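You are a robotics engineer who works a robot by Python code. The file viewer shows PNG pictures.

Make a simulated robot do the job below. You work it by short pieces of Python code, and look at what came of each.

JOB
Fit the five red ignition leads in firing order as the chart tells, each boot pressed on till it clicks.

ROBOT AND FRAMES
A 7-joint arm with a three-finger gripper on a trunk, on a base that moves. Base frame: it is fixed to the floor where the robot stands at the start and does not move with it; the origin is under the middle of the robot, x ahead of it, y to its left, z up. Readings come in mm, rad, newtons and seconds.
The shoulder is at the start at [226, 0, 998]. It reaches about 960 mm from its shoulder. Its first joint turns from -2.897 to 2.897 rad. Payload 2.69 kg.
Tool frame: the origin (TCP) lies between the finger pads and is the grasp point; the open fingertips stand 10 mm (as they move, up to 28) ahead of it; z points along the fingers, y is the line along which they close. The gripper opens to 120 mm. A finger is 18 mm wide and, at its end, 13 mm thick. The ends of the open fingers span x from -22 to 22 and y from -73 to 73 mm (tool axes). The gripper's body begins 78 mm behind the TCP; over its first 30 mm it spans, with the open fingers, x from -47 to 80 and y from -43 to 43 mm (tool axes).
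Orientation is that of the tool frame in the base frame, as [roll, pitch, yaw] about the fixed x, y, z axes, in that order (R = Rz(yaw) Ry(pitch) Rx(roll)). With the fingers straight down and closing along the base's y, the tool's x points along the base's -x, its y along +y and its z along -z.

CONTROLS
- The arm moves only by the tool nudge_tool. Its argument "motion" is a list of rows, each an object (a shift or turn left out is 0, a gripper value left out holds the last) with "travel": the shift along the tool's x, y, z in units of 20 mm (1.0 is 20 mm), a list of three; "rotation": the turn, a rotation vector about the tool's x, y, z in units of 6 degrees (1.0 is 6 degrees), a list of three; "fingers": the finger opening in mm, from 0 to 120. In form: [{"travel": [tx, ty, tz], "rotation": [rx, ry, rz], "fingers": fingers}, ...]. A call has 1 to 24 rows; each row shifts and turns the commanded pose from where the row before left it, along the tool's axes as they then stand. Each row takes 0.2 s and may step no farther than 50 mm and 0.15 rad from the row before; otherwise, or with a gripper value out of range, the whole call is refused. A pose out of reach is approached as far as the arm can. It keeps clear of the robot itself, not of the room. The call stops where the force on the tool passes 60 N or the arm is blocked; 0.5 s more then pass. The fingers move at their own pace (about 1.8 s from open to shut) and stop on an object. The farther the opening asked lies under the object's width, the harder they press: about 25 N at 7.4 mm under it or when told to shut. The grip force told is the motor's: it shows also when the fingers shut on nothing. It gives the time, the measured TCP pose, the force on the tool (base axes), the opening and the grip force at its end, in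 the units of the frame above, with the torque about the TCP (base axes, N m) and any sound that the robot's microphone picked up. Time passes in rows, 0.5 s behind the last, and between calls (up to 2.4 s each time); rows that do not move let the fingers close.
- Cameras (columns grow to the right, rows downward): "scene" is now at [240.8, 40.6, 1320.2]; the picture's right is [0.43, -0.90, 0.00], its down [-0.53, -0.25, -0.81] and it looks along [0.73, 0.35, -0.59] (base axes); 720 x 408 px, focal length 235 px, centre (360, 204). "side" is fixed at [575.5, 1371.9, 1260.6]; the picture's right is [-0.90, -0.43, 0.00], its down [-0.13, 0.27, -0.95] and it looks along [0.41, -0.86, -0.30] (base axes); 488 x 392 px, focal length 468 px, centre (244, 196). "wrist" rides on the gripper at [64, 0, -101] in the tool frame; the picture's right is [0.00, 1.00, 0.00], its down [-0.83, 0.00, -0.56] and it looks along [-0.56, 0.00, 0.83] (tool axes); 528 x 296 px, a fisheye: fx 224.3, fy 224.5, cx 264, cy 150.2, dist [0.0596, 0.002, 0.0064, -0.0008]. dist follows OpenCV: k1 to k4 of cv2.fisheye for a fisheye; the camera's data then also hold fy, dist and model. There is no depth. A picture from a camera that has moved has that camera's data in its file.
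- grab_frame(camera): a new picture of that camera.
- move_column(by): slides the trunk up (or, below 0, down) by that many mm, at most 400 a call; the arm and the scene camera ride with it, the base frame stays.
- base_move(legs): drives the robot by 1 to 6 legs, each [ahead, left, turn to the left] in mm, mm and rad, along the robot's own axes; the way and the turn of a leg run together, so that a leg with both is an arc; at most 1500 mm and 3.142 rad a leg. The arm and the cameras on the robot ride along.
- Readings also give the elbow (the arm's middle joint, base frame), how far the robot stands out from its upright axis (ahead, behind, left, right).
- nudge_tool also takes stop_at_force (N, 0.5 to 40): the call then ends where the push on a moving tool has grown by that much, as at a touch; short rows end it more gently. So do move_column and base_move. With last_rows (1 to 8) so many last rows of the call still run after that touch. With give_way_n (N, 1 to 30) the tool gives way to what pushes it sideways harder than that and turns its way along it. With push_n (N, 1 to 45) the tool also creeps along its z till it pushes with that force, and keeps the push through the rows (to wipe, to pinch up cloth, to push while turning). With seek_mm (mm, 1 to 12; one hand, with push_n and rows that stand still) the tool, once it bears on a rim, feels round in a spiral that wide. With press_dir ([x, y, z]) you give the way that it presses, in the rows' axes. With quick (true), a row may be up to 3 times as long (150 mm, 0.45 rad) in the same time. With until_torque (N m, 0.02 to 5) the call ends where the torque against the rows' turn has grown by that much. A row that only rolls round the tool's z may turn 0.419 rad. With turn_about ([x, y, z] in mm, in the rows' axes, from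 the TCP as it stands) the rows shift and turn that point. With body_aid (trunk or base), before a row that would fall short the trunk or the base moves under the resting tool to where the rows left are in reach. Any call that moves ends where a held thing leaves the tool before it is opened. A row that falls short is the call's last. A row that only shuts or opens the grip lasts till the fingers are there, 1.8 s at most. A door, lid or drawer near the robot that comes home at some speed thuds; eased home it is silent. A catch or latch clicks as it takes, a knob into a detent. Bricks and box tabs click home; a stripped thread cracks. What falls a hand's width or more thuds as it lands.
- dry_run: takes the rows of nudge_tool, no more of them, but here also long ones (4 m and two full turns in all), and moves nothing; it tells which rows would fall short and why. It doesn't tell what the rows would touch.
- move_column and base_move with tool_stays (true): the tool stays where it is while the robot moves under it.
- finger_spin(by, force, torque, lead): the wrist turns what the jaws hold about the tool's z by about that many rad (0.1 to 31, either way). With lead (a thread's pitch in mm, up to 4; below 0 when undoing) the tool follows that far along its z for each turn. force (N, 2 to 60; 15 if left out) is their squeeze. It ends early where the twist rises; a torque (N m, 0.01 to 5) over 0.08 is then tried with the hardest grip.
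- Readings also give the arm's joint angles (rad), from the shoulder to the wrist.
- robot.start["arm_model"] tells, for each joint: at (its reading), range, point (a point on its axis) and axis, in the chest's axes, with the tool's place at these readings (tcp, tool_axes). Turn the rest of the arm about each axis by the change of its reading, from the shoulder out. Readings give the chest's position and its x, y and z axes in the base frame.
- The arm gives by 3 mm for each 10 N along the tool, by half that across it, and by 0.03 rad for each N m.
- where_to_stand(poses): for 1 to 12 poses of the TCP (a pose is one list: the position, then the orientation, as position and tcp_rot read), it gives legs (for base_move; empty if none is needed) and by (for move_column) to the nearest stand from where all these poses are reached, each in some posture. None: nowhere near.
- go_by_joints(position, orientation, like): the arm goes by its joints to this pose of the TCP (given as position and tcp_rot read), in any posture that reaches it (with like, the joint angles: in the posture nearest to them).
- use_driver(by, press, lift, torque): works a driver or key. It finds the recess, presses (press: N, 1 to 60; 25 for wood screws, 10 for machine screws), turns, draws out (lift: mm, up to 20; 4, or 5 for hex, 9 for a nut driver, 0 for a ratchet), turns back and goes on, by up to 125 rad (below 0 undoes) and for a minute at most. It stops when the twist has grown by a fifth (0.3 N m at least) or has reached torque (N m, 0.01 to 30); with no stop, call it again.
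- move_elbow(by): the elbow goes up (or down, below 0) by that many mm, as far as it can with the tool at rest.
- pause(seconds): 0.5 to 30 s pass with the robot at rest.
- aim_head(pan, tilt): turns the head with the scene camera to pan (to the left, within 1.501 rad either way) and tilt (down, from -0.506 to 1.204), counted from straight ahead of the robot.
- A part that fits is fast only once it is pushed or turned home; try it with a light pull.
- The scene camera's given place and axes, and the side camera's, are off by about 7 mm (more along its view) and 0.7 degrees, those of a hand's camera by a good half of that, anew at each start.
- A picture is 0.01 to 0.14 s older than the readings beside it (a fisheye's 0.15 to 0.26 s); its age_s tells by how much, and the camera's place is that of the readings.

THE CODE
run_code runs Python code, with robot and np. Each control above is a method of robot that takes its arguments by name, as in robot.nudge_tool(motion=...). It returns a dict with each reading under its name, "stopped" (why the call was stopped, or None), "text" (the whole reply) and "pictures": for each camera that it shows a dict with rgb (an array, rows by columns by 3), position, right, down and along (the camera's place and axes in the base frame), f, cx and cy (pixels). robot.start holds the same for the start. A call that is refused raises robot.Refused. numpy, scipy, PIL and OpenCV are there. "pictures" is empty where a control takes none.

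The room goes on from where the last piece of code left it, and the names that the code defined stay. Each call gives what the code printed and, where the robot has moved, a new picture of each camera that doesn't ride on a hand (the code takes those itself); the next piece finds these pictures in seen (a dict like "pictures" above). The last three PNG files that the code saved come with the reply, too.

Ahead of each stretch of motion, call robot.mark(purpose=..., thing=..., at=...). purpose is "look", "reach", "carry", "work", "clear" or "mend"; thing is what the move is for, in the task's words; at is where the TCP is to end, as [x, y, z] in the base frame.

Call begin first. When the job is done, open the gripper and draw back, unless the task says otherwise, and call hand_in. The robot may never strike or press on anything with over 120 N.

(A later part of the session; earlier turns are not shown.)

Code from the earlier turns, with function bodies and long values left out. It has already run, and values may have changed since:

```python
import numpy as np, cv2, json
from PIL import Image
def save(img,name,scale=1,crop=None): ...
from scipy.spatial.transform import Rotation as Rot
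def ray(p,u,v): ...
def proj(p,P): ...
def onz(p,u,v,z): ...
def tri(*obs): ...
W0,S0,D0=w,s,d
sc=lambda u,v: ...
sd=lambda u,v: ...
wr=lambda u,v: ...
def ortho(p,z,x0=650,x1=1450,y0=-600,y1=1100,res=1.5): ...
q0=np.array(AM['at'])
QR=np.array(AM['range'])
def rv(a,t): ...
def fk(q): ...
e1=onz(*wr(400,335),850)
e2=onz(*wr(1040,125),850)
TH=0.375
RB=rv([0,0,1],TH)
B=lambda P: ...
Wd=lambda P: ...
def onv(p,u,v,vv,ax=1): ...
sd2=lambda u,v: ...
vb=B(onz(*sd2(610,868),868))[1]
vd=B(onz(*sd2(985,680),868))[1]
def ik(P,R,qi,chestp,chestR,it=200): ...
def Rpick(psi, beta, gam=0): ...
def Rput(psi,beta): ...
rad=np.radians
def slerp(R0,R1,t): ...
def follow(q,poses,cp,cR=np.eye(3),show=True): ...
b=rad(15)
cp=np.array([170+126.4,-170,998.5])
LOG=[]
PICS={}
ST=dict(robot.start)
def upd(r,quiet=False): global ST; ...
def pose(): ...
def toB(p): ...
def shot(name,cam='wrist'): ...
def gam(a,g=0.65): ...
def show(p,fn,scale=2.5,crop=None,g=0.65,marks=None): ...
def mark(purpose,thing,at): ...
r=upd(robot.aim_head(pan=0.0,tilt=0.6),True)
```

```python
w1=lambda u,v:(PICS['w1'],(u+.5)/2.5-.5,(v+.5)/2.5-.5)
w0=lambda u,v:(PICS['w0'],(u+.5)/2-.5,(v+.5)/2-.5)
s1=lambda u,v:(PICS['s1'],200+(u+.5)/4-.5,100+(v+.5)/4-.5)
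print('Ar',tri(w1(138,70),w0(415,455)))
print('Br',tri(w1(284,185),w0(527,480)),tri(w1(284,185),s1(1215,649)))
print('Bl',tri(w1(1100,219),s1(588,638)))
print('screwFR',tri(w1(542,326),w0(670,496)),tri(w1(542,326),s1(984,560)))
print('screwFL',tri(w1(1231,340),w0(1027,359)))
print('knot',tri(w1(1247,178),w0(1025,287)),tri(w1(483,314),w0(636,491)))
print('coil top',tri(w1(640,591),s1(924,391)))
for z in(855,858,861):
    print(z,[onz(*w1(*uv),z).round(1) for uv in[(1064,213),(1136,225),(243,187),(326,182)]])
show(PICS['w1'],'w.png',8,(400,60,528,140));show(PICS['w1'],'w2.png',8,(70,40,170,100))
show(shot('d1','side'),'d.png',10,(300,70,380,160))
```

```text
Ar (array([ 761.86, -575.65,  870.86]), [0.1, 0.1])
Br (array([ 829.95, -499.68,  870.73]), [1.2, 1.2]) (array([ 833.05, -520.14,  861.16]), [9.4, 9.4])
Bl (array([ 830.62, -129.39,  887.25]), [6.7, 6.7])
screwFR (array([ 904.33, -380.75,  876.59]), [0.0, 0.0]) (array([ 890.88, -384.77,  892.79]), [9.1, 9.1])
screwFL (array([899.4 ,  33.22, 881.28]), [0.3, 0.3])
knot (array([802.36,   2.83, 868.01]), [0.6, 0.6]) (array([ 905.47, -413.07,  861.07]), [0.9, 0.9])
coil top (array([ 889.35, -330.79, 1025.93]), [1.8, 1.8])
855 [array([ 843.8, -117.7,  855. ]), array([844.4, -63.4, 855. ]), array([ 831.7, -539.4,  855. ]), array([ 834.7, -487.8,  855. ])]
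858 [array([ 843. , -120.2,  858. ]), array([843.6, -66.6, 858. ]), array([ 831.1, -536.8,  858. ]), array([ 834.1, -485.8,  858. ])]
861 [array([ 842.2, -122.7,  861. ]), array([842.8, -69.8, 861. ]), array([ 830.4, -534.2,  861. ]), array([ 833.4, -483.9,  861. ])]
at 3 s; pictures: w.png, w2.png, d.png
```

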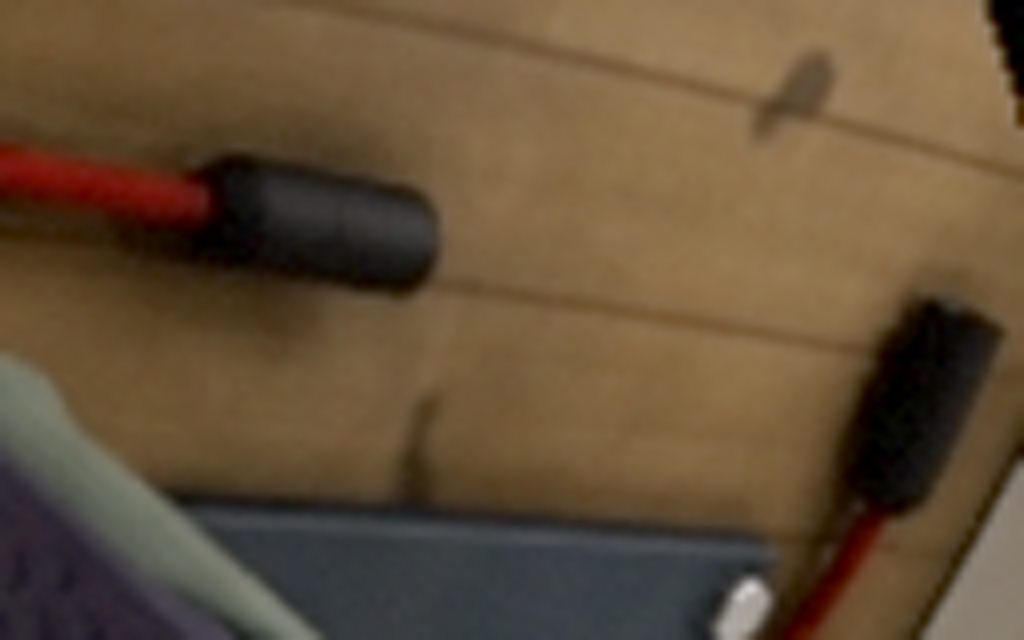

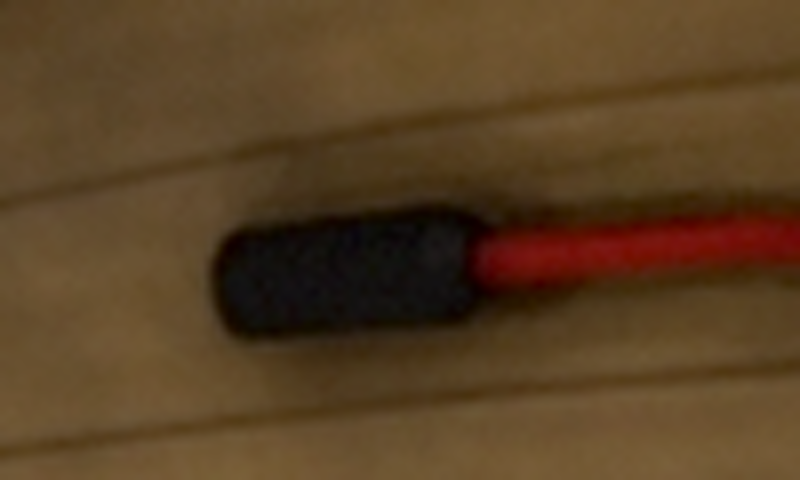

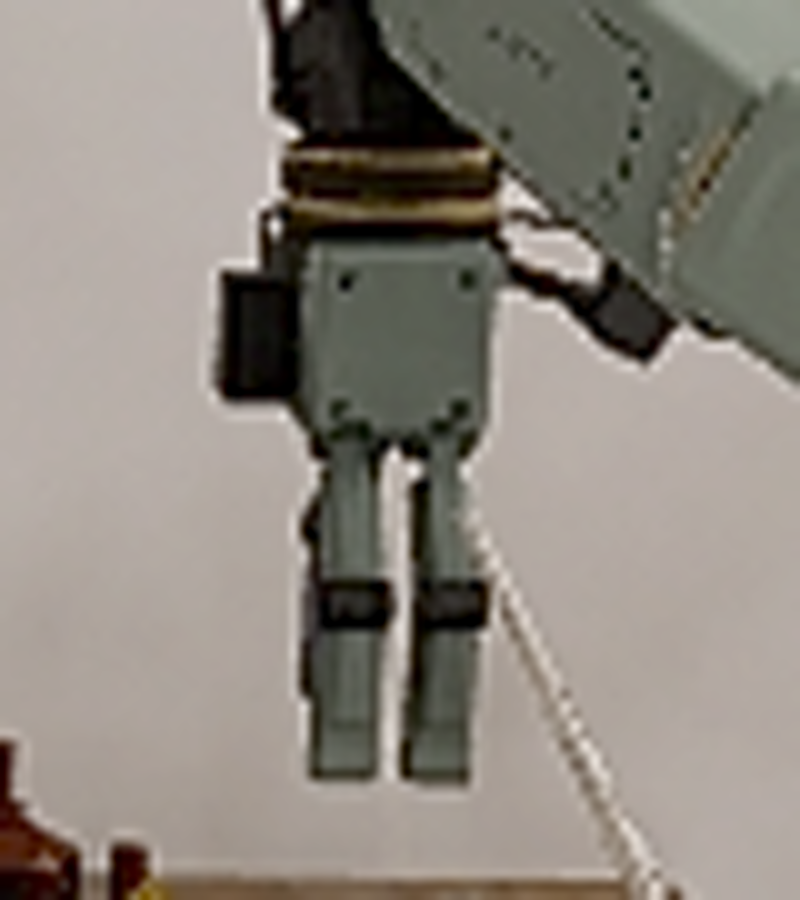

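```python
from scipy.interpolate import PchipInterpolator, CubicSpline
from scipy.spatial.transform import RotationSpline
def plan(wps,step=40.,rstep=0.125,start=None,minrows=1,ease=True):
    """wps: list of (P,R,fingers or None) in the bench frame; smooth path through them -> list of poses"""
    P0,R0=start if start is not None else pose()
    Ps=[np.array(P0,float)];Rs=[R0];Fs=[FING[0]]
    for w_ in wps:
        Ps.append(np.array(w_[0],float));Rs.append(Rs[-1] if w_[1] is None else w_[1]);Fs.append(Fs[-1] if len(w_)<3 or w_[2] is None else w_[2])
    ds=[max(np.linalg.norm(Ps[i+1]-Ps[i])/step,Rot.from_matrix(Rs[i+1]@Rs[i].T).magnitude()/rstep,1e-3) for i in range(len(Ps)-1)]
    t=np.r_[0,np.cumsum(ds)];tt=np.linspace(0,t[-1],400)
    if len(Ps)>2:
        Pp=PchipInterpolator(t,np.array(Ps))(tt)
        Q=[Rot.from_matrix(r_).as_quat() for r_ in Rs]
        for i in range(1,len(Q)):
            if Q[i]@Q[i-1]<0:Q[i]=-Q[i]
        Rr=Rot.from_quat(PchipInterpolator(t,np.array(Q))(tt))
    else:
        Pp=Ps[0]+np.outer(tt/t[-1],Ps[1]-Ps[0]);Rr=Rot.from_matrix([slerp(Rs[0],Rs[1],x/t[-1]) for x in tt])
    Ff=np.interp(tt,t,Fs)
    d=np.maximum(np.linalg.norm(np.diff(Pp,axis=0),axis=1)/step,(Rr[1:]*Rr[:-1].inv()).magnitude()/rstep)+1e-9
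    s=np.r_[0,np.cumsum(d)];L=s[-1]
    if ease and L>2.5:
        n=max(int(np.ceil(L+1.0)),minrows);wts=np.ones(n);wts[0]=wts[-1]=0.5
    else:
        n=max(int(np.ceil(L)),minrows);wts=np.ones(n)
    sk=np.cumsum(wts)/wts.sum()*L;out=[]
    for x in sk:
        k=min(np.interp(x,s,np.arange(400)),399);i=min(int(k),398);f=k-i
        out.append((Pp[i]*(1-f)+Pp[i+1]*f,slerp(Rr[i].as_matrix(),Rr[i+1].as_matrix(),f),Ff[i]*(1-f)+Ff[i+1]*f))
    return out
def rows_of(path,start=None):
    P,R=start if start is not None else pose();rows=[];f0=FING[0]
    for Pn,Rn,f in path:
        row={'travel':[float(x) for x in R.T@(Pn-P)/20],'rotation':[float(x) for x in Rot.from_matrix(R.T@Rn).as_rotvec()/rad(6)]}
        if f is not None and abs(f-f0)>1e-6 and (abs(f-f0)>=4 or abs(f-path[-1][2])<1e-6):
            row['fingers']=float(np.clip(f,0,120));f0=f
        rows.append(row);P,R=Pn,Rn
    return rows,f0
FING=[120.]
def go(wps,step=40.,rstep=0.125,minrows=1,still=0,dry=False,**kw):
    path=plan(wps,step,rstep,minrows=minrows)
    if dry:
        rows,_=rows_of(path[len(path)%2-1 if False else 0:] if len(path)<=24 else path[1::2]+[path[-1]]);print(len(path),robot.dry_run(motion=rows)['text']);return path
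    nch=int(np.ceil((len(path)+still)/24));per=int(np.ceil(len(path)/nch))
    for c in range(nch):
        rows,f=rows_of(path[c*per:(c+1)*per])
        if c==nch-1:rows+=[{}]*still
        r=robot.nudge_tool(motion=rows,**kw);FING[0]=f
        upd(r,quiet=(c<nch-1 and not r['stopped']))
        if r['stopped']:break
    P,R=pose();print('  rows',len(path),'off',(P-path[-1][0]).round(1),np.degrees(Rot.from_matrix(R@path[-1][1].T).as_rotvec()).round(2))
    return r
mark('reach','left boot of the second lead',(840,-113,885))
go([((845,-240,1008),Rpick(rad(30),rad(4)),88)])
show(shot('w2'),'w.png')
```

```text
P [ 845.1 -239.4 1009.7] z [ 0.06  0.03 -1.  ] x [-0.86 -0.5  -0.07] F [-0.2 -1.4  0.4] T [-0.03 -0.01  0.02] w 88.4 g 0.1 stop None
  q [-0.801, 1.932, 1.196, 1.801, 1.189, 1.826, 1.508] elbow [ 652.   48. 1138.] chest [ 299. -165.  998.]
  >> joints allow a turn about the tool's z of: [1.571, -4.538]
  rows 6 off [0.1 0.6 1.7] [-0.3  -0.12  0.15]
at 5 s; pictures: scene, side, w.png
```

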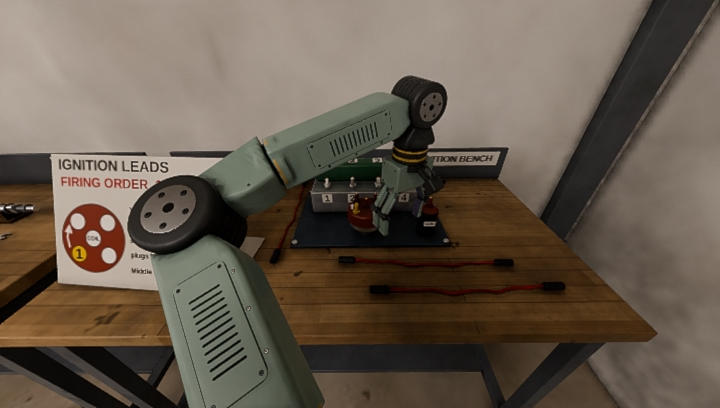

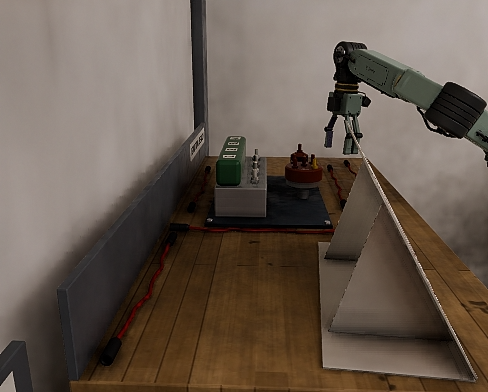

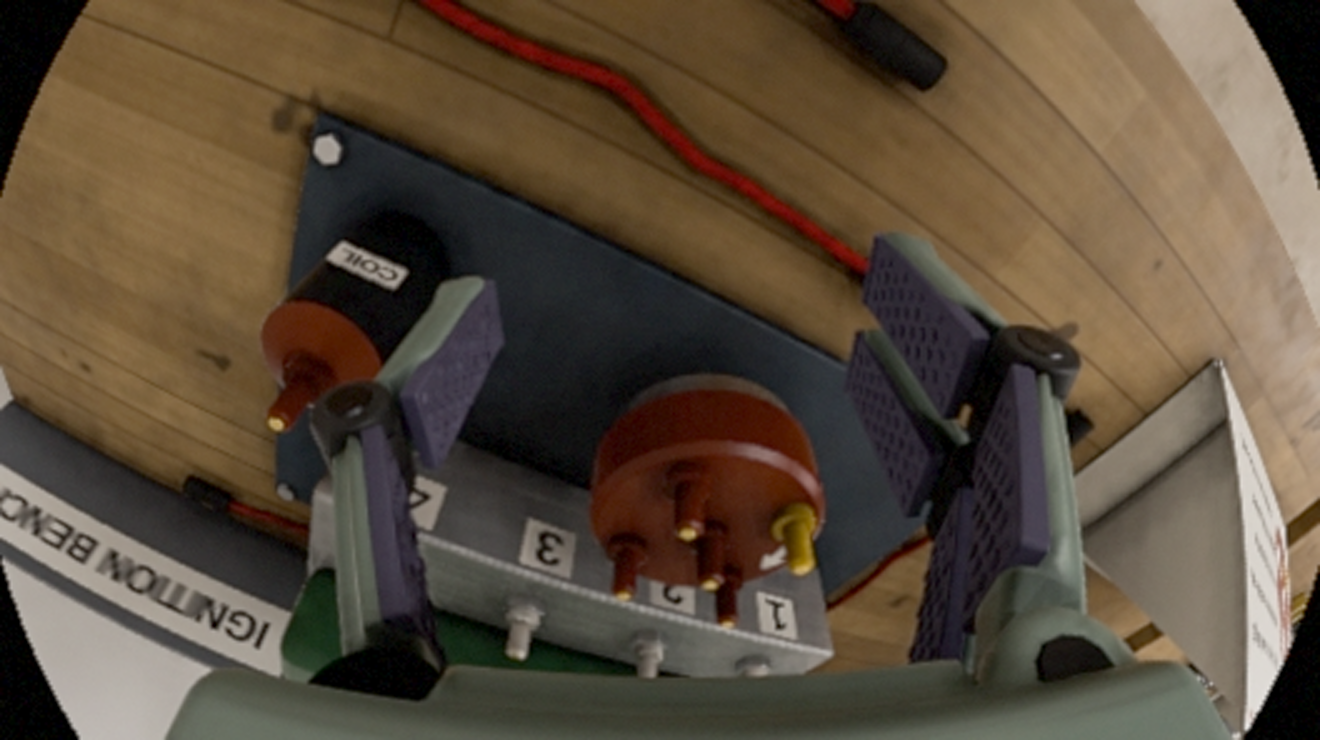

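```python
BETA=rad(12)
go([((838,-170,990),Rpick(rad(68),rad(9)),56),((838,-116,945),Rpick(rad(90),BETA),44)])
show(shot('w3'),'w.png')
```

```text
P [ 838.4 -115.6  945.4] z [ 0.    0.21 -0.98] x [-0.   -0.98 -0.21] F [-0.2  0.1  0.4] T [-0.01  0.02 -0.05] w 43.6 g 0.0 stop None
  q [-1.047, 2.0, 1.389, 1.913, 1.243, 1.754, 0.681] elbow [ 592.   96. 1155.] chest [ 299. -165.  998.]
  >> joints allow a turn about the tool's z of: [2.269, -3.665]
  rows 10 off [0.4 0.4 0.4] [ 0.26 -0.03 -0.19]
at 7 s; pictures: scene, side, w.png
```

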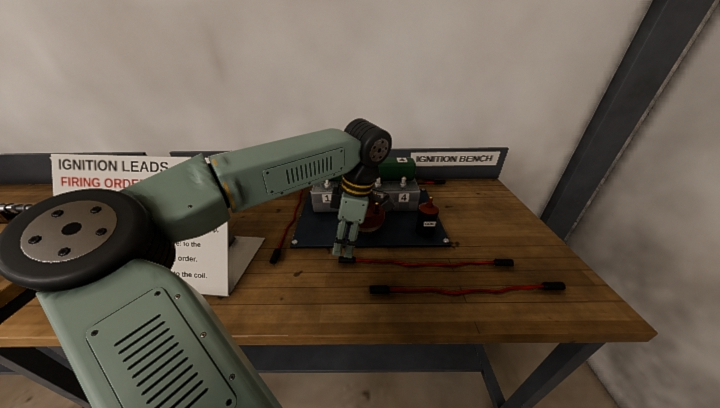

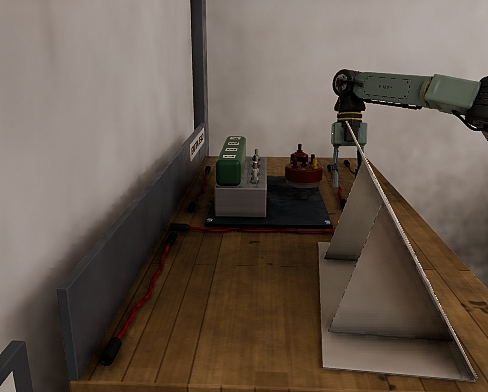

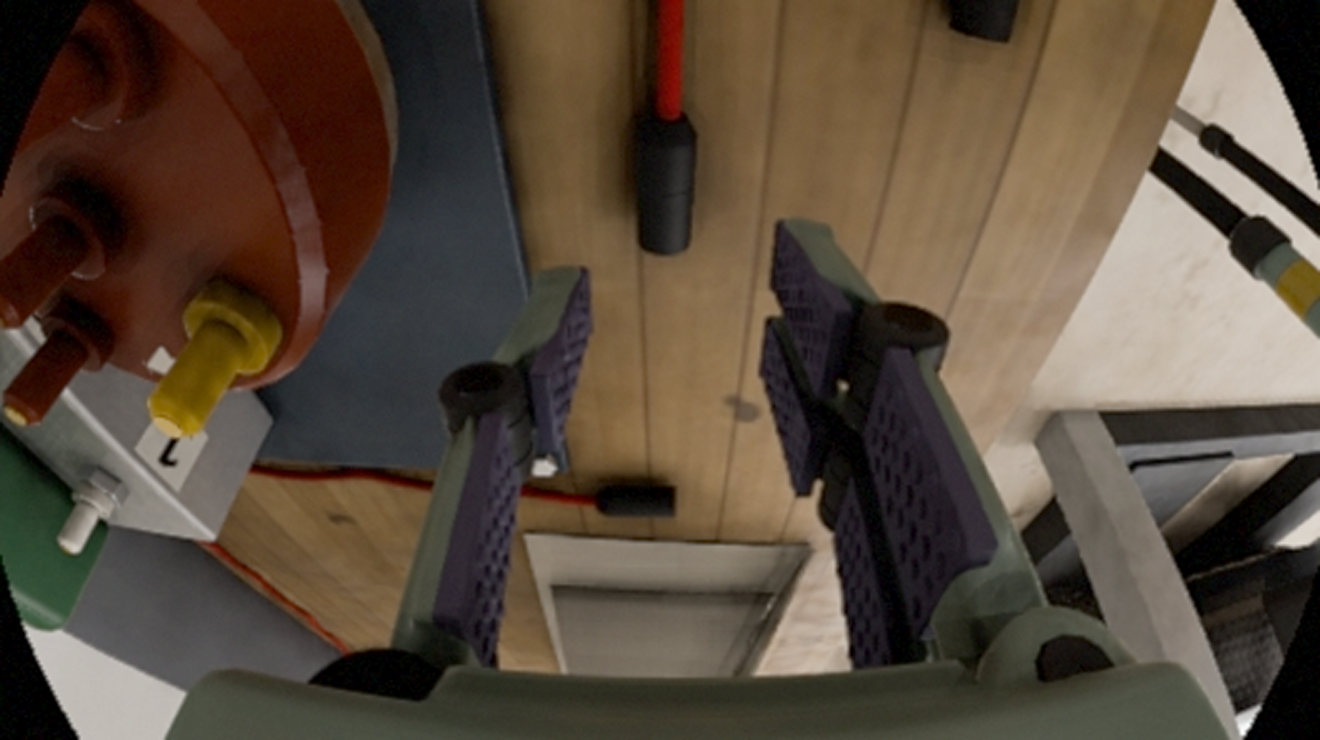

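```python
def tiles(items,fn,half=10,scale=12,cols=5,g=0.6):
    # items: (pic name,u,v,label) in raw pixels; shows a zoom centred on each, with a cross at the given place
    ims=[]
    for n,u,v,lab in items:
        S=2*half*scale;M=np.array([[1/scale,0,u-(S/2-.5)/scale],[0,1/scale,v-(S/2-.5)/scale]])
        a=cv2.warpAffine(gam(PICS[n]['rgb'],g),M,(S,S),flags=cv2.INTER_CUBIC|cv2.WARP_INVERSE_MAP).copy()
        c=S//2
        for d0,d1 in((-14,-5),(5,14)):
            cv2.line(a,(c+d0,c),(c+d1,c),(0,255,255),1);cv2.line(a,(c,c+d0),(c,c+d1),(0,255,255),1)
        cv2.putText(a,n+' '+lab,(3,14),0,0.5,(0,255,0),1);cv2.rectangle(a,(0,0),(S-1,S-1),(255,255,255),1);ims.append(a)
    while len(ims)%cols:ims.append(np.zeros_like(ims[0]))
    Image.fromarray(np.vstack([np.hstack(ims[i:i+cols]) for i in range(0,len(ims),cols)])).save(fn)
def raw(n,u,v,s=2.5):
    if n=='w0':s=2
    return [n,(u+.5)/s-.5,(v+.5)/s-.5]
OBS={'sFR':[raw('w0',670,496),raw('w1',542,326),raw('w2',327,149)],
'sFL':[raw('w0',1027,359),raw('w1',1231,340),raw('w3',544,467)],
'sBR':[raw('w1',591,637),raw('w2',286,492)],
'k1':[raw('w0',1025,287),raw('w1',1247,178),raw('w3',743,408)],
'k2':[raw('w0',636,491),raw('w1',483,314),raw('w2',284,120)],
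'k3':[raw('w1',487,547),raw('w2',213,359)],
'CO':[raw('w1',640,591),raw('w2',277,423)],
'T1':[raw('w2',802,569),raw('w3',169,425)],
'T3':[raw('w2',728,623),raw('w3',16,413)],
'l3':[raw('w1',877,593),raw('w2',548,548)],
'l1':[raw('w0',965,495),raw('w2',776,615),raw('w3',171,451)],
'bc':[raw('w0',1003,492),raw('w1',1160,581),raw('w2',833,654),raw('w3',214,540)],
'pFR':[raw('w0',655,485),raw('w1',521,300),raw('w2',318,118)]}
tiles([(o[0],o[1],o[2],k) for k in OBS for o in OBS[k]],'t.png',half=9,scale=11,cols=7)
show(PICS['w3'],'w.png',7,(190,30,350,170))
```

```text
at 7 s; pictures: t.png, w.png
```

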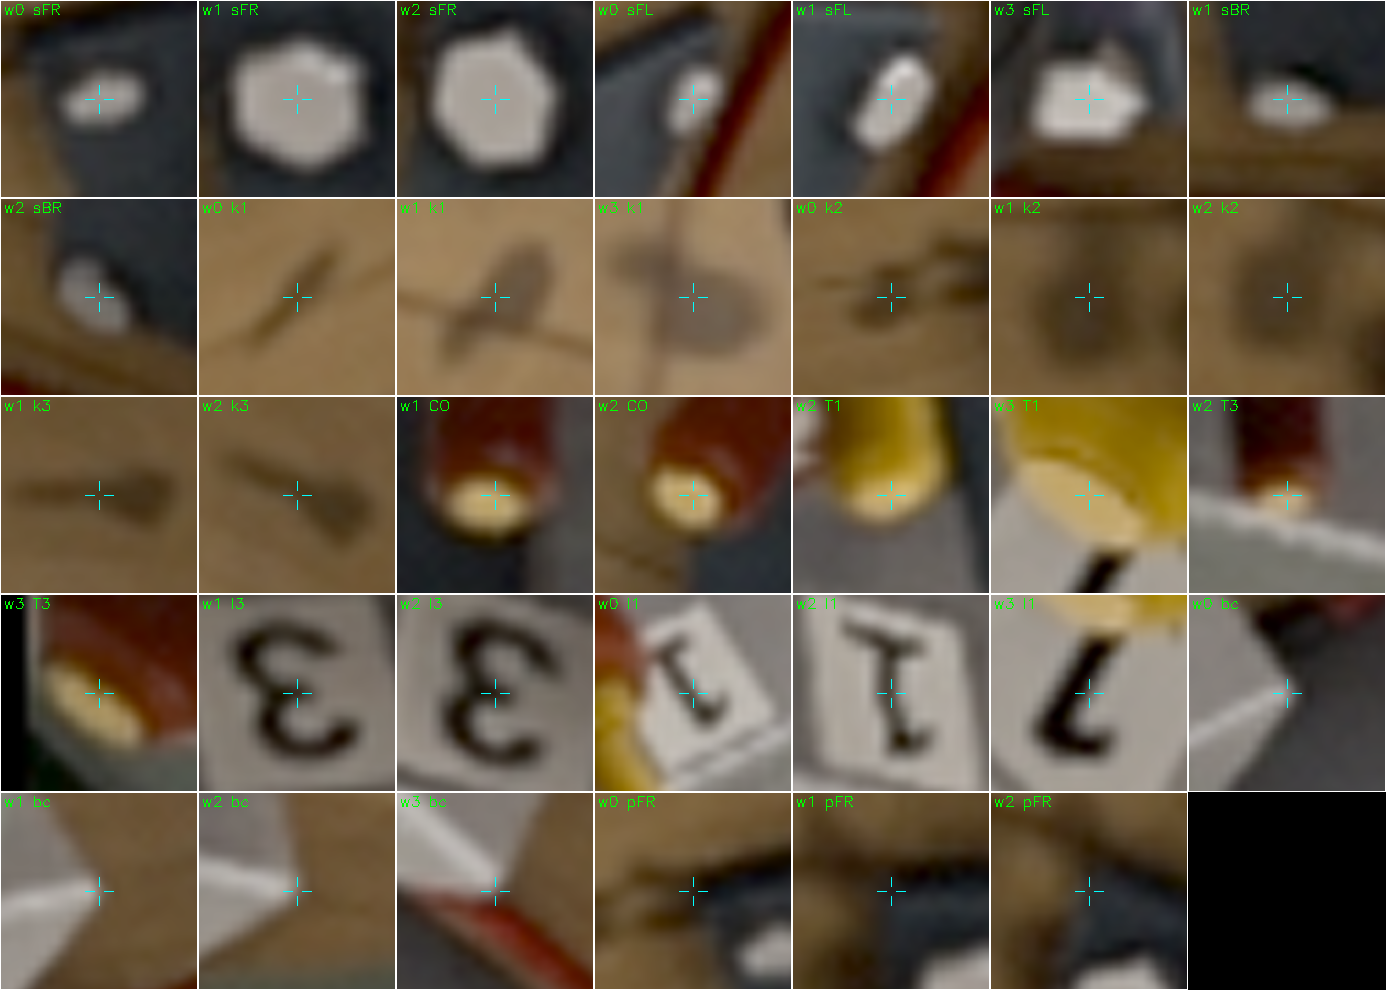

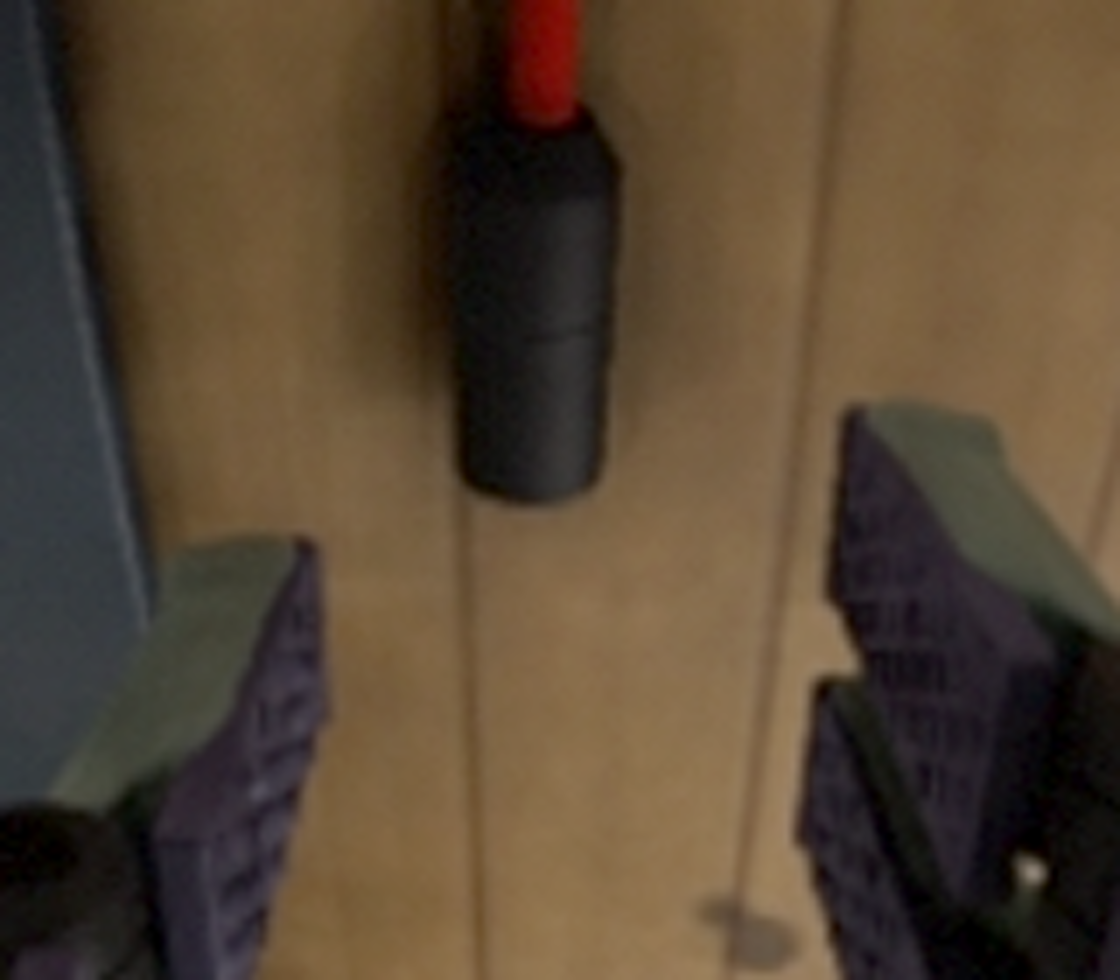

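```python
from scipy.optimize import least_squares
def adj(k,i,dx,dy,s=11):OBS[k][i][1]+=dx/s;OBS[k][i][2]+=dy/s
for k,l in dict(sFR=[(4,-1),(2,4),(-2,2)],sFL=[(2,3),(2,3),(-3,9)],sBR=[(3,6),(-5,1)],k1=[(0,0),(10,0),(7,11)],k2=[(-6,3),(-4,8),(-7,-7)],k3=[(41,2),(41,15)],CO=[(-6,9),(-7,4)],T1=[(-3,3),(-7,5)],T3=[(-3,7),(-4,11)],l3=[(-29,1),(-31,1)],l1=[(11,29),(9,55),(-41,45)],bc=[(6,1),(0,-3),(5,-3),(2,-3)]).items():
    for i,(dx,dy) in enumerate(l):adj(k,i,dx,dy)
OBS.pop('pFR')
SIG={'k1':1.0,'k2':1.0,'k3':0.7}
c7=lambda u,v:(190+(u+.5)/7-.5,30+(v+.5)/7-.5)
TOOLOBS=[('w3',(0,-21.8),c7(323,631)),('w3',(13,21.8),c7(834,504)),('w3',(-13,21.8),c7(806,762))]
p=PICS['w3'];CP0=p['R'].T@(p['position']-p['P']);CR0=p['R'].T@np.stack([p['right'],p['down'],p['along']],1)
print(CP0,CR0)
for n in('w0','w1','w2'):
    p=PICS[n];print(p['R'].T@(p['position']-p['P']),np.degrees(Rot.from_matrix(CR0.T@p['R'].T@np.stack([p['right'],p['down'],p['along']],1)).as_rotvec()))
HE=np.zeros(6);DP={}
def cam(n,he=None,dp=None,tool=False):
    p=PICS[n] if isinstance(n,str) else n
    if p.get('model')!='fisheye':return p
    he=HE if he is None else he
    if dp is None:dp=DP.get(n,np.zeros(6)) if isinstance(n,str) else np.zeros(6)
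    Rt=Rot.from_rotvec(rad(dp[3:])).as_matrix()@p['R'];Pt=p['P']+dp[:3]
    if tool:Rt=np.eye(3);Pt=np.zeros(3)
    Rc=Rt@Rot.from_rotvec(rad(he[3:])).as_matrix()@CR0
    q=dict(p);q.update(position=Pt+Rt@(CP0+he[:3]),right=Rc[:,0],down=Rc[:,1],along=Rc[:,2]);return q
PTS={}
def bundle(verbose=True,sp=0.5,sr=0.1):
    global HE,DP,TIP
    ks=[k for k in OBS if len(OBS[k])>1];ns=sorted({o[0] for k in ks for o in OBS[k]})
    X0=[tri(*[(cam(o[0]),o[1],o[2]) for o in OBS[k]])[0] for k in ks]
    x0=np.r_[HE,28,np.zeros(6*len(ns)),np.ravel(X0)]
    def f(x,split=False):
        he=x[:6];tip=x[6];dp=x[7:7+6*len(ns)].reshape(-1,6);X=x[7+6*len(ns):].reshape(-1,3)
        cs={n:cam(n,he,dp[i]) for i,n in enumerate(ns)};res=[];per={}
        for k,P in zip(ks,X):
            e=[proj(cs[o[0]],P)[0]-o[1:3] for o in OBS[k]];per[k]=np.array(e);res+=list(np.ravel(e)/SIG.get(k,0.35))
        ct=cam('w3',he,tool=True)
        e=[proj(ct,[t[1][0],t[1][1],tip])[0]-t[2] for t in TOOLOBS];per['tool']=np.array(e);res+=list(np.ravel(e)/0.5)
        res+=list(he[:3]/4)+list(he[3:]/0.4)+[(tip-27.8)/0.7]+list((dp[:,:3]/sp).ravel())+list((dp[:,3:]/sr).ravel())
        return per if split else np.array(res)
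    s_=least_squares(f,x0,loss='soft_l1');x=s_.x;HE=x[:6];TIP=x[6]
    DP={n:x[7+6*i:13+6*i] for i,n in enumerate(ns)};X=x[7+6*len(ns):].reshape(-1,3);sd_=np.sqrt(np.diag(np.linalg.inv(s_.jac.T@s_.jac)))
    per=f(x,True);print('HE',HE,'sd',sd_[:6],'tip',TIP,'cost',s_.cost)
    for i,k in enumerate(ks):
        PTS[k]=X[i]
        if verbose:print(k,X[i].round(1),'sd',sd_[7+6*len(ns)+3*i:][:3].round(1),'res',np.linalg.norm(per[k],axis=1).round(1))
    if verbose:print(per['tool']);print(DP)
bundle()
```

```text
[  63.32   -1.23 -101.46] [[ 0.   -0.83 -0.56]
 [ 1.    0.    0.  ]
 [ 0.   -0.56  0.83]]
[  63.4     0.2  -101.04] [-0.04  0.09  0.13]
[  62.62   -0.72 -102.04] [-0.09  0.12 -0.08]
[  64.3     0.05 -101.08] [ 0.16 -0.03  0.14]
HE [-1.8  -2.99  4.38  0.32 -0.18 -0.15] sd [0.71 0.42 1.34 0.11 0.19 0.22] tip 27.665643699150362 cost 20.279075236856
sFR [ 908.6 -385.2  869.6] sd [1.5 1.1 2.3] res [0.1 0.3 0.2]
sFL [901.6  32.3 872.5] sd [1.2 2.3 1.8] res [0.  0.2 0.1]
sBR [1186.7 -382.3  868.9] sd [10.3  2.7  6.3] res [0.1 0.1]
k1 [804.    2.5 858.5] sd [1.2 2.8 2.5] res [0.2 0.4 0.2]
k2 [ 910.8 -419.8  854.1] sd [2.4 1.9 3.6] res [0.3 0.3 0.2]
k3 [1095.9 -445.5  851.8] sd [12.   5.6  9.7] res [0.1 0.1]
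CO [ 955.5 -336.9  980.5] sd [3.1 1.2 2.7] res [0. 0.]
T1 [ 922.3 -139.4  984.6] sd [2.4 2.2 2.1] res [0. 0.]
T3 [ 974.  -138.5  984.1] sd [2.3 1.7 1.7] res [0.1 0. ]
l3 [1052.3 -207.2  920.1] sd [5.8 2.6 4.3] res [0.6 0.4]
l1 [1046.6  -44.   931.2] sd [4.6 3.8 2.6] res [0.6 0.1 0.2]
bc [1047.5    4.9  940.7] sd [3.4 3.7 2.1] res [0.3 0.1 0.4 0.4]
[[ 0.64  0.21]
 [-0.2  -0.28]
 [-0.35  0.18]]
{'w0': array([-0.09,  0.04, -0.  ,  0.01,  0.  ,  0.03]), 'w1': array([ 0.36,  0.57,  0.23,  0.01, -0.06,  0.11]), 'w2': array([-0.25, -0.84, -0.29, -0.06,  0.07, -1.  ]), 'w3': array([ 0.03,  0.02,  0.04,  0.04, -0.01, -0.  ])}
at 7 s; pictures: none, as the robot has not moved
```

```python
for i in range(3):
    r=robot.grab_frame(camera='wrist');p=toB(r['pictures']['wrist']);print(r['text'],r['taken'],p['position'],p['along'].round(4),p['age_s'])
print(PICS['w3']['position'],PICS['w3']['along'])
shot('w3b')
a=cv2.cvtColor(PICS['w3']['rgb'],cv2.COLOR_RGB2GRAY);b_=cv2.cvtColor(PICS['w3b']['rgb'],cv2.COLOR_RGB2GRAY)
pts=np.float32([[o[1],o[2]] for k in OBS for o in OBS[k] if o[0]=='w3']+[[266,100],[268,48],[390,14],[311,90]])
q,_,_=cv2.calcOpticalFlowPyrLK(a,b_,pts,None,winSize=(15,15));print(np.c_[pts,q-pts])
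```

```text
taken  [ 839.32 -199.05 1031.1 ] [ 0.    0.72 -0.69] 0.187
taken  [ 839.32 -199.05 1031.1 ] [ 0.    0.72 -0.69] 0.187
taken  [ 839.32 -199.05 1031.1 ] [ 0.    0.72 -0.69] 0.187
[ 839.32 -199.05 1031.1 ] [ 0.    0.72 -0.69]
[[217.03 187.32  -0.01   0.01]
 [297.54 163.9   -0.15  -0.1 ]
 [ 66.66 170.15   0.05  -0.11]
 [  5.74 165.9   -0.02  -0.02]
 [ 64.37 184.19  -0.01  -0.05]
 [ 85.48 215.43   0.33   0.2 ]
 [266.   100.    -0.61  -0.42]
 [268.    48.    -0.17   0.36]
 [390.    14.    -1.98  -0.81]
 [311.    90.     0.02   0.51]]
at 7 s; pictures: none, as the robot has not moved
```

```python
CP0=np.array([64.,0,-101]);aa=np.arctan2(0.5555,0.8315)
CR0=np.array([[0,-np.cos(aa),-np.sin(aa)],[1,0,0],[0,-np.sin(aa),np.cos(aa)]])
def usecam(p):
    p.setdefault('Pr',p['P']);p.setdefault('Rr',p['R'])
    Rc=Rot.from_matrix(np.stack([p['right'],p['down'],p['along']],1)).as_matrix();p['R']=Rc@CR0.T;p['P']=p['position']-p['R']@CP0
for n in('w0','w1','w2','w3','w3b'):
    usecam(PICS[n]);p=PICS[n];print(n,p['P']-p['Pr'],np.degrees(Rot.from_matrix(p['R']@p['Rr'].T).as_rotvec()))
HE=np.zeros(6);DP={}
bundle()
```

```text
w0 [0.85 0.26 0.1 ] [ 0.05 -0.08  0.2 ]
w1 [ 1.57 -0.31  1.16] [-0.02 -0.11  0.39]
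w2 [-0.54 -0.15 -0.12] [-0.1   0.11  0.12]
w3 [1.08 0.58 0.62] [ 0.02 -0.13  0.24]
w3b [1.08 0.58 0.62] [ 0.02 -0.13  0.24]
HE [-2.42 -3.96  4.43  0.42 -0.29 -0.26] sd [0.71 0.41 1.32 0.11 0.19 0.23] tip 27.701897311541682 cost 18.88522836452019
sFR [ 909.9 -384.8  870.5] sd [1.4 1.2 2.2] res [0.1 0.2 0.2]
sFL [901.9  32.2 873.4] sd [1.2 2.4 1.8] res [0.  0.1 0.1]
sBR [1189.2 -381.   869.4] sd [11.   2.9  6.7] res [0.1 0.1]
k1 [804.7   2.8 858.9] sd [1.3 2.8 2.5] res [0.3 0.6 0.3]
k2 [ 912.3 -419.3  854.9] sd [2.4 2.  3.6] res [0.4 0.1 0.1]
k3 [1097.4 -444.2  853. ] sd [12.2  5.7  9.8] res [0. 0.]
CO [ 956.2 -336.2  981.3] sd [3.1 1.4 2.6] res [0.1 0.1]
T1 [ 921.4 -139.8  985.6] sd [2.6 2.3 2.1] res [0. 0.]
T3 [ 973.5 -138.2  984.8] sd [2.5 1.7 1.7] res [0.1 0. ]
l3 [1053.8 -205.9  920.2] sd [5.8 2.6 4.4] res [0.4 0.3]
l1 [1042.7  -46.2  933.8] sd [4.9 4.  2.6] res [0.7 0.2 0.2]
bc [1045.5    3.5  942.3] sd [3.4 3.8 2.1] res [0.4 0.3 0.8 0.3]
[[ 0.48  0.3 ]
 [-0.19 -0.39]
 [-0.26  0.16]]
{'w0': array([-0.09,  0.02,  0.03,  0.  , -0.  ,  0.03]), 'w1': array([-0.12,  1.05, -0.2 ,  0.04,  0.02,  0.06]), 'w2': array([ 0.55, -0.76,  0.46, -0.06, -0.05, -0.69]), 'w3': array([-0.18, -0.05, -0.2 ,  0.01,  0.01,  0.02])}
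at 7 s; pictures: none, as the robot has not moved
```

```python
LOOSE={'w2':(1.5,0.8),'w0':(1.5,0.2)}
def bundle(verbose=True,sp=0.5,sr=0.12,only=None):
    global HE,DP,TIP
    ks=[k for k in OBS if len(OBS[k])>1];ns=sorted({o[0] for k in ks for o in OBS[k]})
    X0=[tri(*[(cam(o[0]),o[1],o[2]) for o in OBS[k]])[0] for k in ks]
    x0=np.r_[HE,28,np.zeros(6*len(ns)),np.ravel(X0)]
    SP=np.array([LOOSE.get(n,(sp,sr)) for n in ns])
    def f(x,split=False):
        he=x[:6];tip=x[6];dp=x[7:7+6*len(ns)].reshape(-1,6);X=x[7+6*len(ns):].reshape(-1,3)
        cs={n:cam(n,he,dp[i]) for i,n in enumerate(ns)};res=[];per={}
        for k,P in zip(ks,X):
            e=[proj(cs[o[0]],P)[0]-o[1:3] for o in OBS[k]];per[k]=np.array(e);res+=list(np.ravel(e)/SIG.get(k,0.35))
        ct=cam('w3',he,tool=True)
        e=[proj(ct,[t[1][0],t[1][1],tip])[0]-t[2] for t in TOOLOBS];per['tool']=np.array(e);res+=list(np.ravel(e)/0.5)
        res+=list(he[:3]/4)+list(he[3:]/0.4)+[(tip-27.8)/0.7]+list((dp[:,:3]/SP[:,:1]).ravel())+list((dp[:,3:]/SP[:,1:]).ravel())
        return per if split else np.array(res)
    s_=least_squares(f,x0,loss='soft_l1');x=s_.x;HE=x[:6];TIP=x[6]
    DP={n:x[7+6*i:13+6*i] for i,n in enumerate(ns)};X=x[7+6*len(ns):].reshape(-1,3);sd_=np.sqrt(np.diag(np.linalg.inv(s_.jac.T@s_.jac)))
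    per=f(x,True);print('HE',HE,'sd',sd_[:6],'tip',round(TIP,2),'cost',round(s_.cost,1))
    for i,k in enumerate(ks):
        PTS[k]=X[i]
        if verbose and (only is None or k in only):print(k,X[i].round(1),'sd',sd_[7+6*len(ns)+3*i:][:3].round(1),'res',np.linalg.norm(per[k],axis=1).round(1))
    if verbose:print('tool',per['tool'].ravel());print({n:DP[n].round(1) for n in ns[-6:]})
def shot(name,cam_='wrist'):
    if cam_=='wrist':
        for i in range(3):robot.grab_frame(camera=cam_)
    p=toB(robot.grab_frame(camera=cam_)['pictures'][cam_]);p['P'],p['R']=pose();p['width']=ST['width'];PICS[name]=p
    if cam_=='wrist':usecam(p)
    return p
OBS['Bl_c']=[['w3',*c7(543,112)],['w1',400+(212+.5)/8-.5,60+(203+.5)/8-.5]];SIG['Bl_c']=1.0
bundle()
for z in(863,865,867,869,871):
    L=[onz(cam('w3'),*c7(*uv),z) for uv in[(452,200),(620,200),(457,400),(607,400),(543,112),(462,470),(603,470),(533,503)]]
    print(z,'diam',np.linalg.norm(L[0]-L[1]).round(1),np.linalg.norm(L[2]-L[3]).round(1),'mid',(L[0]+L[1])/2,(L[2]+L[3])/2,'cable end',L[4],'open',(L[5]+L[6])/2,'top rim',onz(cam('w3'),*c7(533,503),z+9))
```

```text
HE [-2.13 -3.99  4.13  0.39 -0.35 -0.19] sd [0.76 0.51 1.35 0.15 0.21 0.27] tip 27.65 cost 9.7
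sFR [ 909.7 -385.6  871.2] sd [1.7 1.2 2.8] res [0.1 0.2 0.1]
sFL [902.8  32.9 873.2] sd [1.3 2.7 2.1] res [0.1 0.2 0.1]
sBR [1181.5 -381.3  875. ] sd [9.7 2.6 6. ] res [0. 0.]
k1 [805.1   3.2 858.7] sd [1.3 3.  2.7] res [0.3 0.4 0.3]
k2 [ 912.  -420.2  855.8] sd [2.6 2.  4. ] res [0.4 0.1 0.2]
k3 [1091.8 -443.3  858.3] sd [11.6  5.4  9.3] res [0.1 0.1]
CO [ 956.3 -337.2  981.9] sd [3.4 1.  2.8] res [0. 0.]
T1 [ 923.4 -139.1  985.1] sd [3.  2.5 2.3] res [0. 0.]
T3 [ 975.6 -138.   984.6] sd [2.6 1.8 1.7] res [0.1 0. ]
l3 [1052.3 -207.8  922.4] sd [5.5 2.6 4.2] res [0.5 0.4]
l1 [1047.5  -44.   932.3] sd [4.9 4.1 2.7] res [0.4 0.1 0.3]
bc [1048.     4.6  942. ] sd [3.9 4.3 2.4] res [0.4 0.2 0.2 0.4]
Bl_c [ 842.3 -138.6  869.4] sd [0.9 2.2 4.4] res [0.4 0.8]
tool [ 0.62  0.37 -0.26 -0.34 -0.28  0.1 ]
{'w0': array([-0.6, -0.4,  0.2, -0.1,  0. ,  0.1]), 'w1': array([-0. ,  0.3, -0.1,  0. , -0. ,  0. ]), 'w2': array([ 0.8, -0.7,  0.8, -0.2, -0.1, -0.9]), 'w3': array([ 0. , -0.2, -0. ,  0. , -0. , -0. ])}
863 diam 18.4 17.9 mid [ 843.19 -126.15  863.  ] [ 843.48 -100.4   863.  ] cable end [ 842.51 -136.39  863.  ] open [843.35 -90.43 863.  ] top rim [843.26 -91.56 872.  ]
865 diam 18.2 17.7 mid [ 843.19 -127.    865.  ] [ 843.47 -101.57  865.  ] cable end [ 842.52 -137.12  865.  ] open [843.35 -91.72 865.  ] top rim [843.26 -92.91 874.  ]
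867 diam 18.0 17.4 mid [ 843.19 -127.85  867.  ] [ 843.47 -102.73  867.  ] cable end [ 842.53 -137.85  867.  ] open [843.35 -93.01 867.  ] top rim [843.26 -94.25 876.  ]
869 diam 17.8 17.2 mid [ 843.19 -128.71  869.  ] [ 843.47 -103.9   869.  ] cable end [ 842.54 -138.58  869.  ] open [843.35 -94.3  869.  ] top rim [843.26 -95.6  878.  ]
871 diam 17.5 17.0 mid [ 843.19 -129.56  871.  ] [ 843.47 -105.07  871.  ] cable end [ 842.55 -139.31  871.  ] open [843.35 -95.58 871.  ] top rim [843.26 -96.95 880.  ]
at 7 s; pictures: none, as the robot has not moved
```

```python
Rg=Rpick(rad(89.5),BETA)
go([((843.3,-126.1,899),Rg,36)],step=25)
r=go([((843.3,-126.1,886),Rg)],step=1.2,stop_at_force=3)
show(shot('w4'),'w.png',7,(190,50,350,190))
```

```text
P [ 842.4 -129.9  895.4] z [-0.    0.21 -0.98] x [-0.   -0.98 -0.21] F [ 0.5 -0.3  1.2] T [ 0.    0.01 -0.02] w 35.9 g 0.2 stop None
  q [-1.007, 1.946, 1.477, 1.955, 1.309, 1.684, 0.625] elbow [ 609.   98. 1133.] chest [ 299. -165.  998.]
  >> joints allow a turn about the tool's z of: [2.269, -3.665]
  rows 2 off [-0.9 -3.8 -3.6] [-0.02  0.15  0.4 ]
P [ 843. -125.  892.] z [ 0.    0.21 -0.98] x [-0.01 -0.98 -0.21] F [ 0.7 -0.5  1. ] T [-0.03  0.03 -0.04] w 35.9 g 0.2 stop stopped in row 7: the force on the tool changed by as much as was asked; the commanded pose now lies on the row's line, as far along as the tool got
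  q [-1.014, 1.939, 1.482, 1.957, 1.318, 1.679, 0.639] elbow [ 607.  102. 1132.] chest [ 299. -165.  998.]
  >> joints allow a turn about the tool's z of: [2.269, -3.665]
  >> stopped in row 7: the force on the tool changed by as much as was asked; the commanded pose now lies on the row's line, as far along as the tool got
  rows 10 off [-0.3  1.1  6. ] [-0.08  0.09 -0.24]
at 10 s; pictures: scene, side, w.png
```

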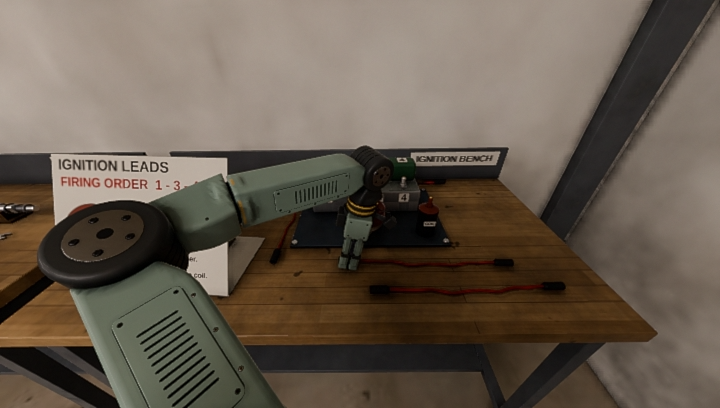

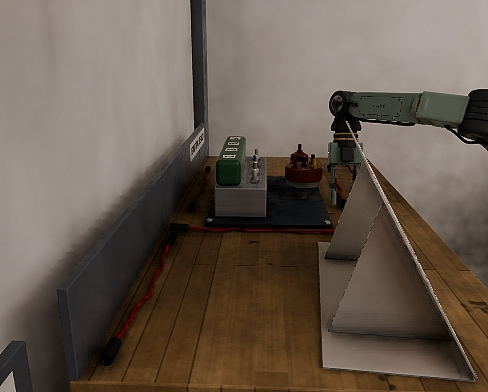

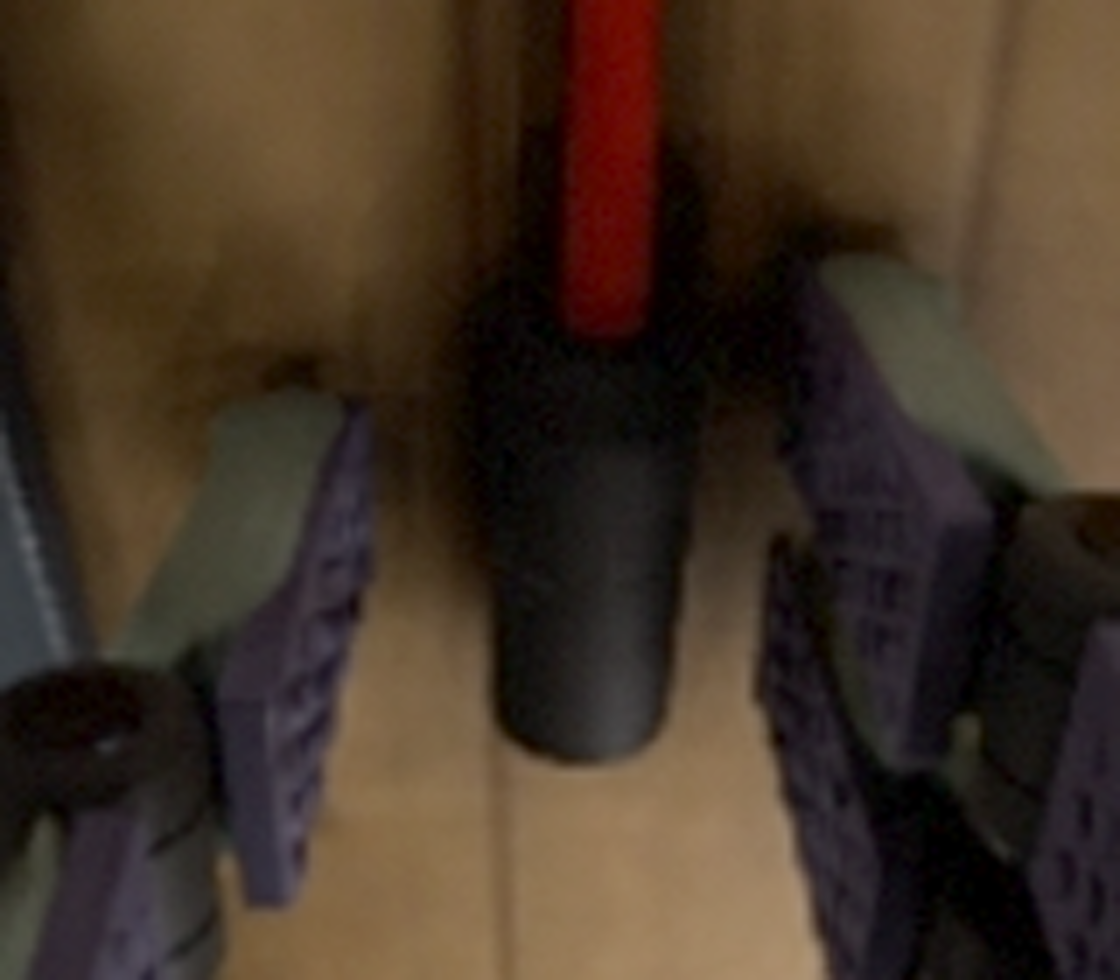

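```python
CMD=[None]
def cmdpose():return CMD[0] if CMD[0] is not None else pose()
def plan(wps,step=40.,rstep=0.125,start=None,minrows=1,ease=True):
    P0,R0=start if start is not None else cmdpose()
    Ps=[np.array(P0,float)];Rs=[R0];Fs=[FING[0]]
    for w_ in wps:
        Ps.append(np.array(w_[0],float));Rs.append(Rs[-1] if w_[1] is None else w_[1]);Fs.append(Fs[-1] if len(w_)<3 or w_[2] is None else w_[2])
    ds=[max(np.linalg.norm(Ps[i+1]-Ps[i])/step,Rot.from_matrix(Rs[i+1]@Rs[i].T).magnitude()/rstep,1e-3) for i in range(len(Ps)-1)]
    t=np.r_[0,np.cumsum(ds)];tt=np.linspace(0,t[-1],400)
    if len(Ps)>2:
        Pp=PchipInterpolator(t,np.array(Ps))(tt)
        Q=[Rot.from_matrix(r_).as_quat() for r_ in Rs]
        for i in range(1,len(Q)):
            if Q[i]@Q[i-1]<0:Q[i]=-Q[i]
        Rr=Rot.from_quat(PchipInterpolator(t,np.array(Q))(tt))
    else:
        Pp=Ps[0]+np.outer(tt/t[-1],Ps[1]-Ps[0]);Rr=Rot.from_matrix([slerp(Rs[0],Rs[1],x/t[-1]) for x in tt])
    Ff=np.interp(tt,t,Fs)
    d=np.maximum(np.linalg.norm(np.diff(Pp,axis=0),axis=1)/step,(Rr[1:]*Rr[:-1].inv()).magnitude()/rstep)+1e-9
    s=np.r_[0,np.cumsum(d)];L=s[-1]
    if ease and step>4:
        head=[0.3,0.7];tail=[0.7,0.4,0.15];k=int(np.ceil(L-2.25))
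        wts=np.array(head+[1.]*k+tail) if k>=0 else np.array([0.4,0.7,0.4,0.15])
    else:
        wts=np.ones(max(int(np.ceil(L)),minrows))
    sk=np.cumsum(wts)/wts.sum()*L;out=[]
    for x in sk:
        k=min(np.interp(x,s,np.arange(400)),399);i=min(int(k),398);f=k-i
        out.append((Pp[i]*(1-f)+Pp[i+1]*f,slerp(Rr[i].as_matrix(),Rr[i+1].as_matrix(),f),Ff[i]*(1-f)+Ff[i+1]*f))
    return out
def rows_of(path,start=None):
    P,R=start if start is not None else cmdpose();rows=[];f0=FING[0]
    for Pn,Rn,f in path:
        row={'travel':[float(x) for x in R.T@(Pn-P)/20],'rotation':[float(x) for x in Rot.from_matrix(R.T@Rn).as_rotvec()/rad(6)]}
        ff=path[-1][2]
        if abs(f-f0)>1e-3 and ((abs(f-f0)>=4 and abs(f-ff)>=4) or abs(f-ff)<1e-3):
            row['fingers']=float(np.clip(f,0,120));f0=f
        rows.append(row);P,R=Pn,Rn
    return rows,f0
def go(wps,step=40.,rstep=0.125,minrows=1,still=0,dry=False,ease=True,**kw):
    path=plan(wps,step,rstep,minrows=minrows,ease=ease)
    if dry:
        pp=path if len(path)<=24 else path[::-1][::int(np.ceil(len(path)/24))][::-1]
        print(len(path),robot.dry_run(motion=rows_of(pp)[0])['text']);return path
    nch=int(np.ceil((len(path)+still)/24));per=int(np.ceil(len(path)/nch))
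    for c in range(nch):
        part=path[c*per:(c+1)*per];rows,f=rows_of(part)
        if c==nch-1:rows+=[{'travel':[0,0,0]}]*still
        r=robot.nudge_tool(motion=rows,**kw);FING[0]=f
        upd(r,quiet=(c<nch-1 and not r['stopped']))
        CMD[0]=None if r['stopped'] else part[-1][:2]
        if r['stopped']:break
    P,R=pose();print('  rows',len(path),'off',(P-path[-1][0]).round(1),np.degrees(Rot.from_matrix(R@path[-1][1].T).as_rotvec()).round(2))
    return r
def grip(f,n=1):
    r=upd(robot.nudge_tool(motion=[{'fingers':float(f)}]+[{'travel':[0,0,0]}]*(n-1)));FING[0]=float(f);return r
grip(0)
show(shot('w5'),'w.png',7,(190,50,350,190))
```

```text
P [ 842.9 -125.   892. ] z [ 0.    0.21 -0.98] x [-0.01 -0.98 -0.21] F [-0.6  0.4  0.2] T [-0.   -0.01 -0.03] w 18.0 g 25.2 stop None
  q [-1.014, 1.939, 1.482, 1.958, 1.318, 1.679, 0.639] elbow [ 607.  102. 1132.] chest [ 299. -165.  998.]
  >> mean force: [-0.02, 0.18, 0.09]
  >> joints allow a turn about the tool's z of: [2.269, -3.665]
at 11 s; pictures: scene, side, w.png
```

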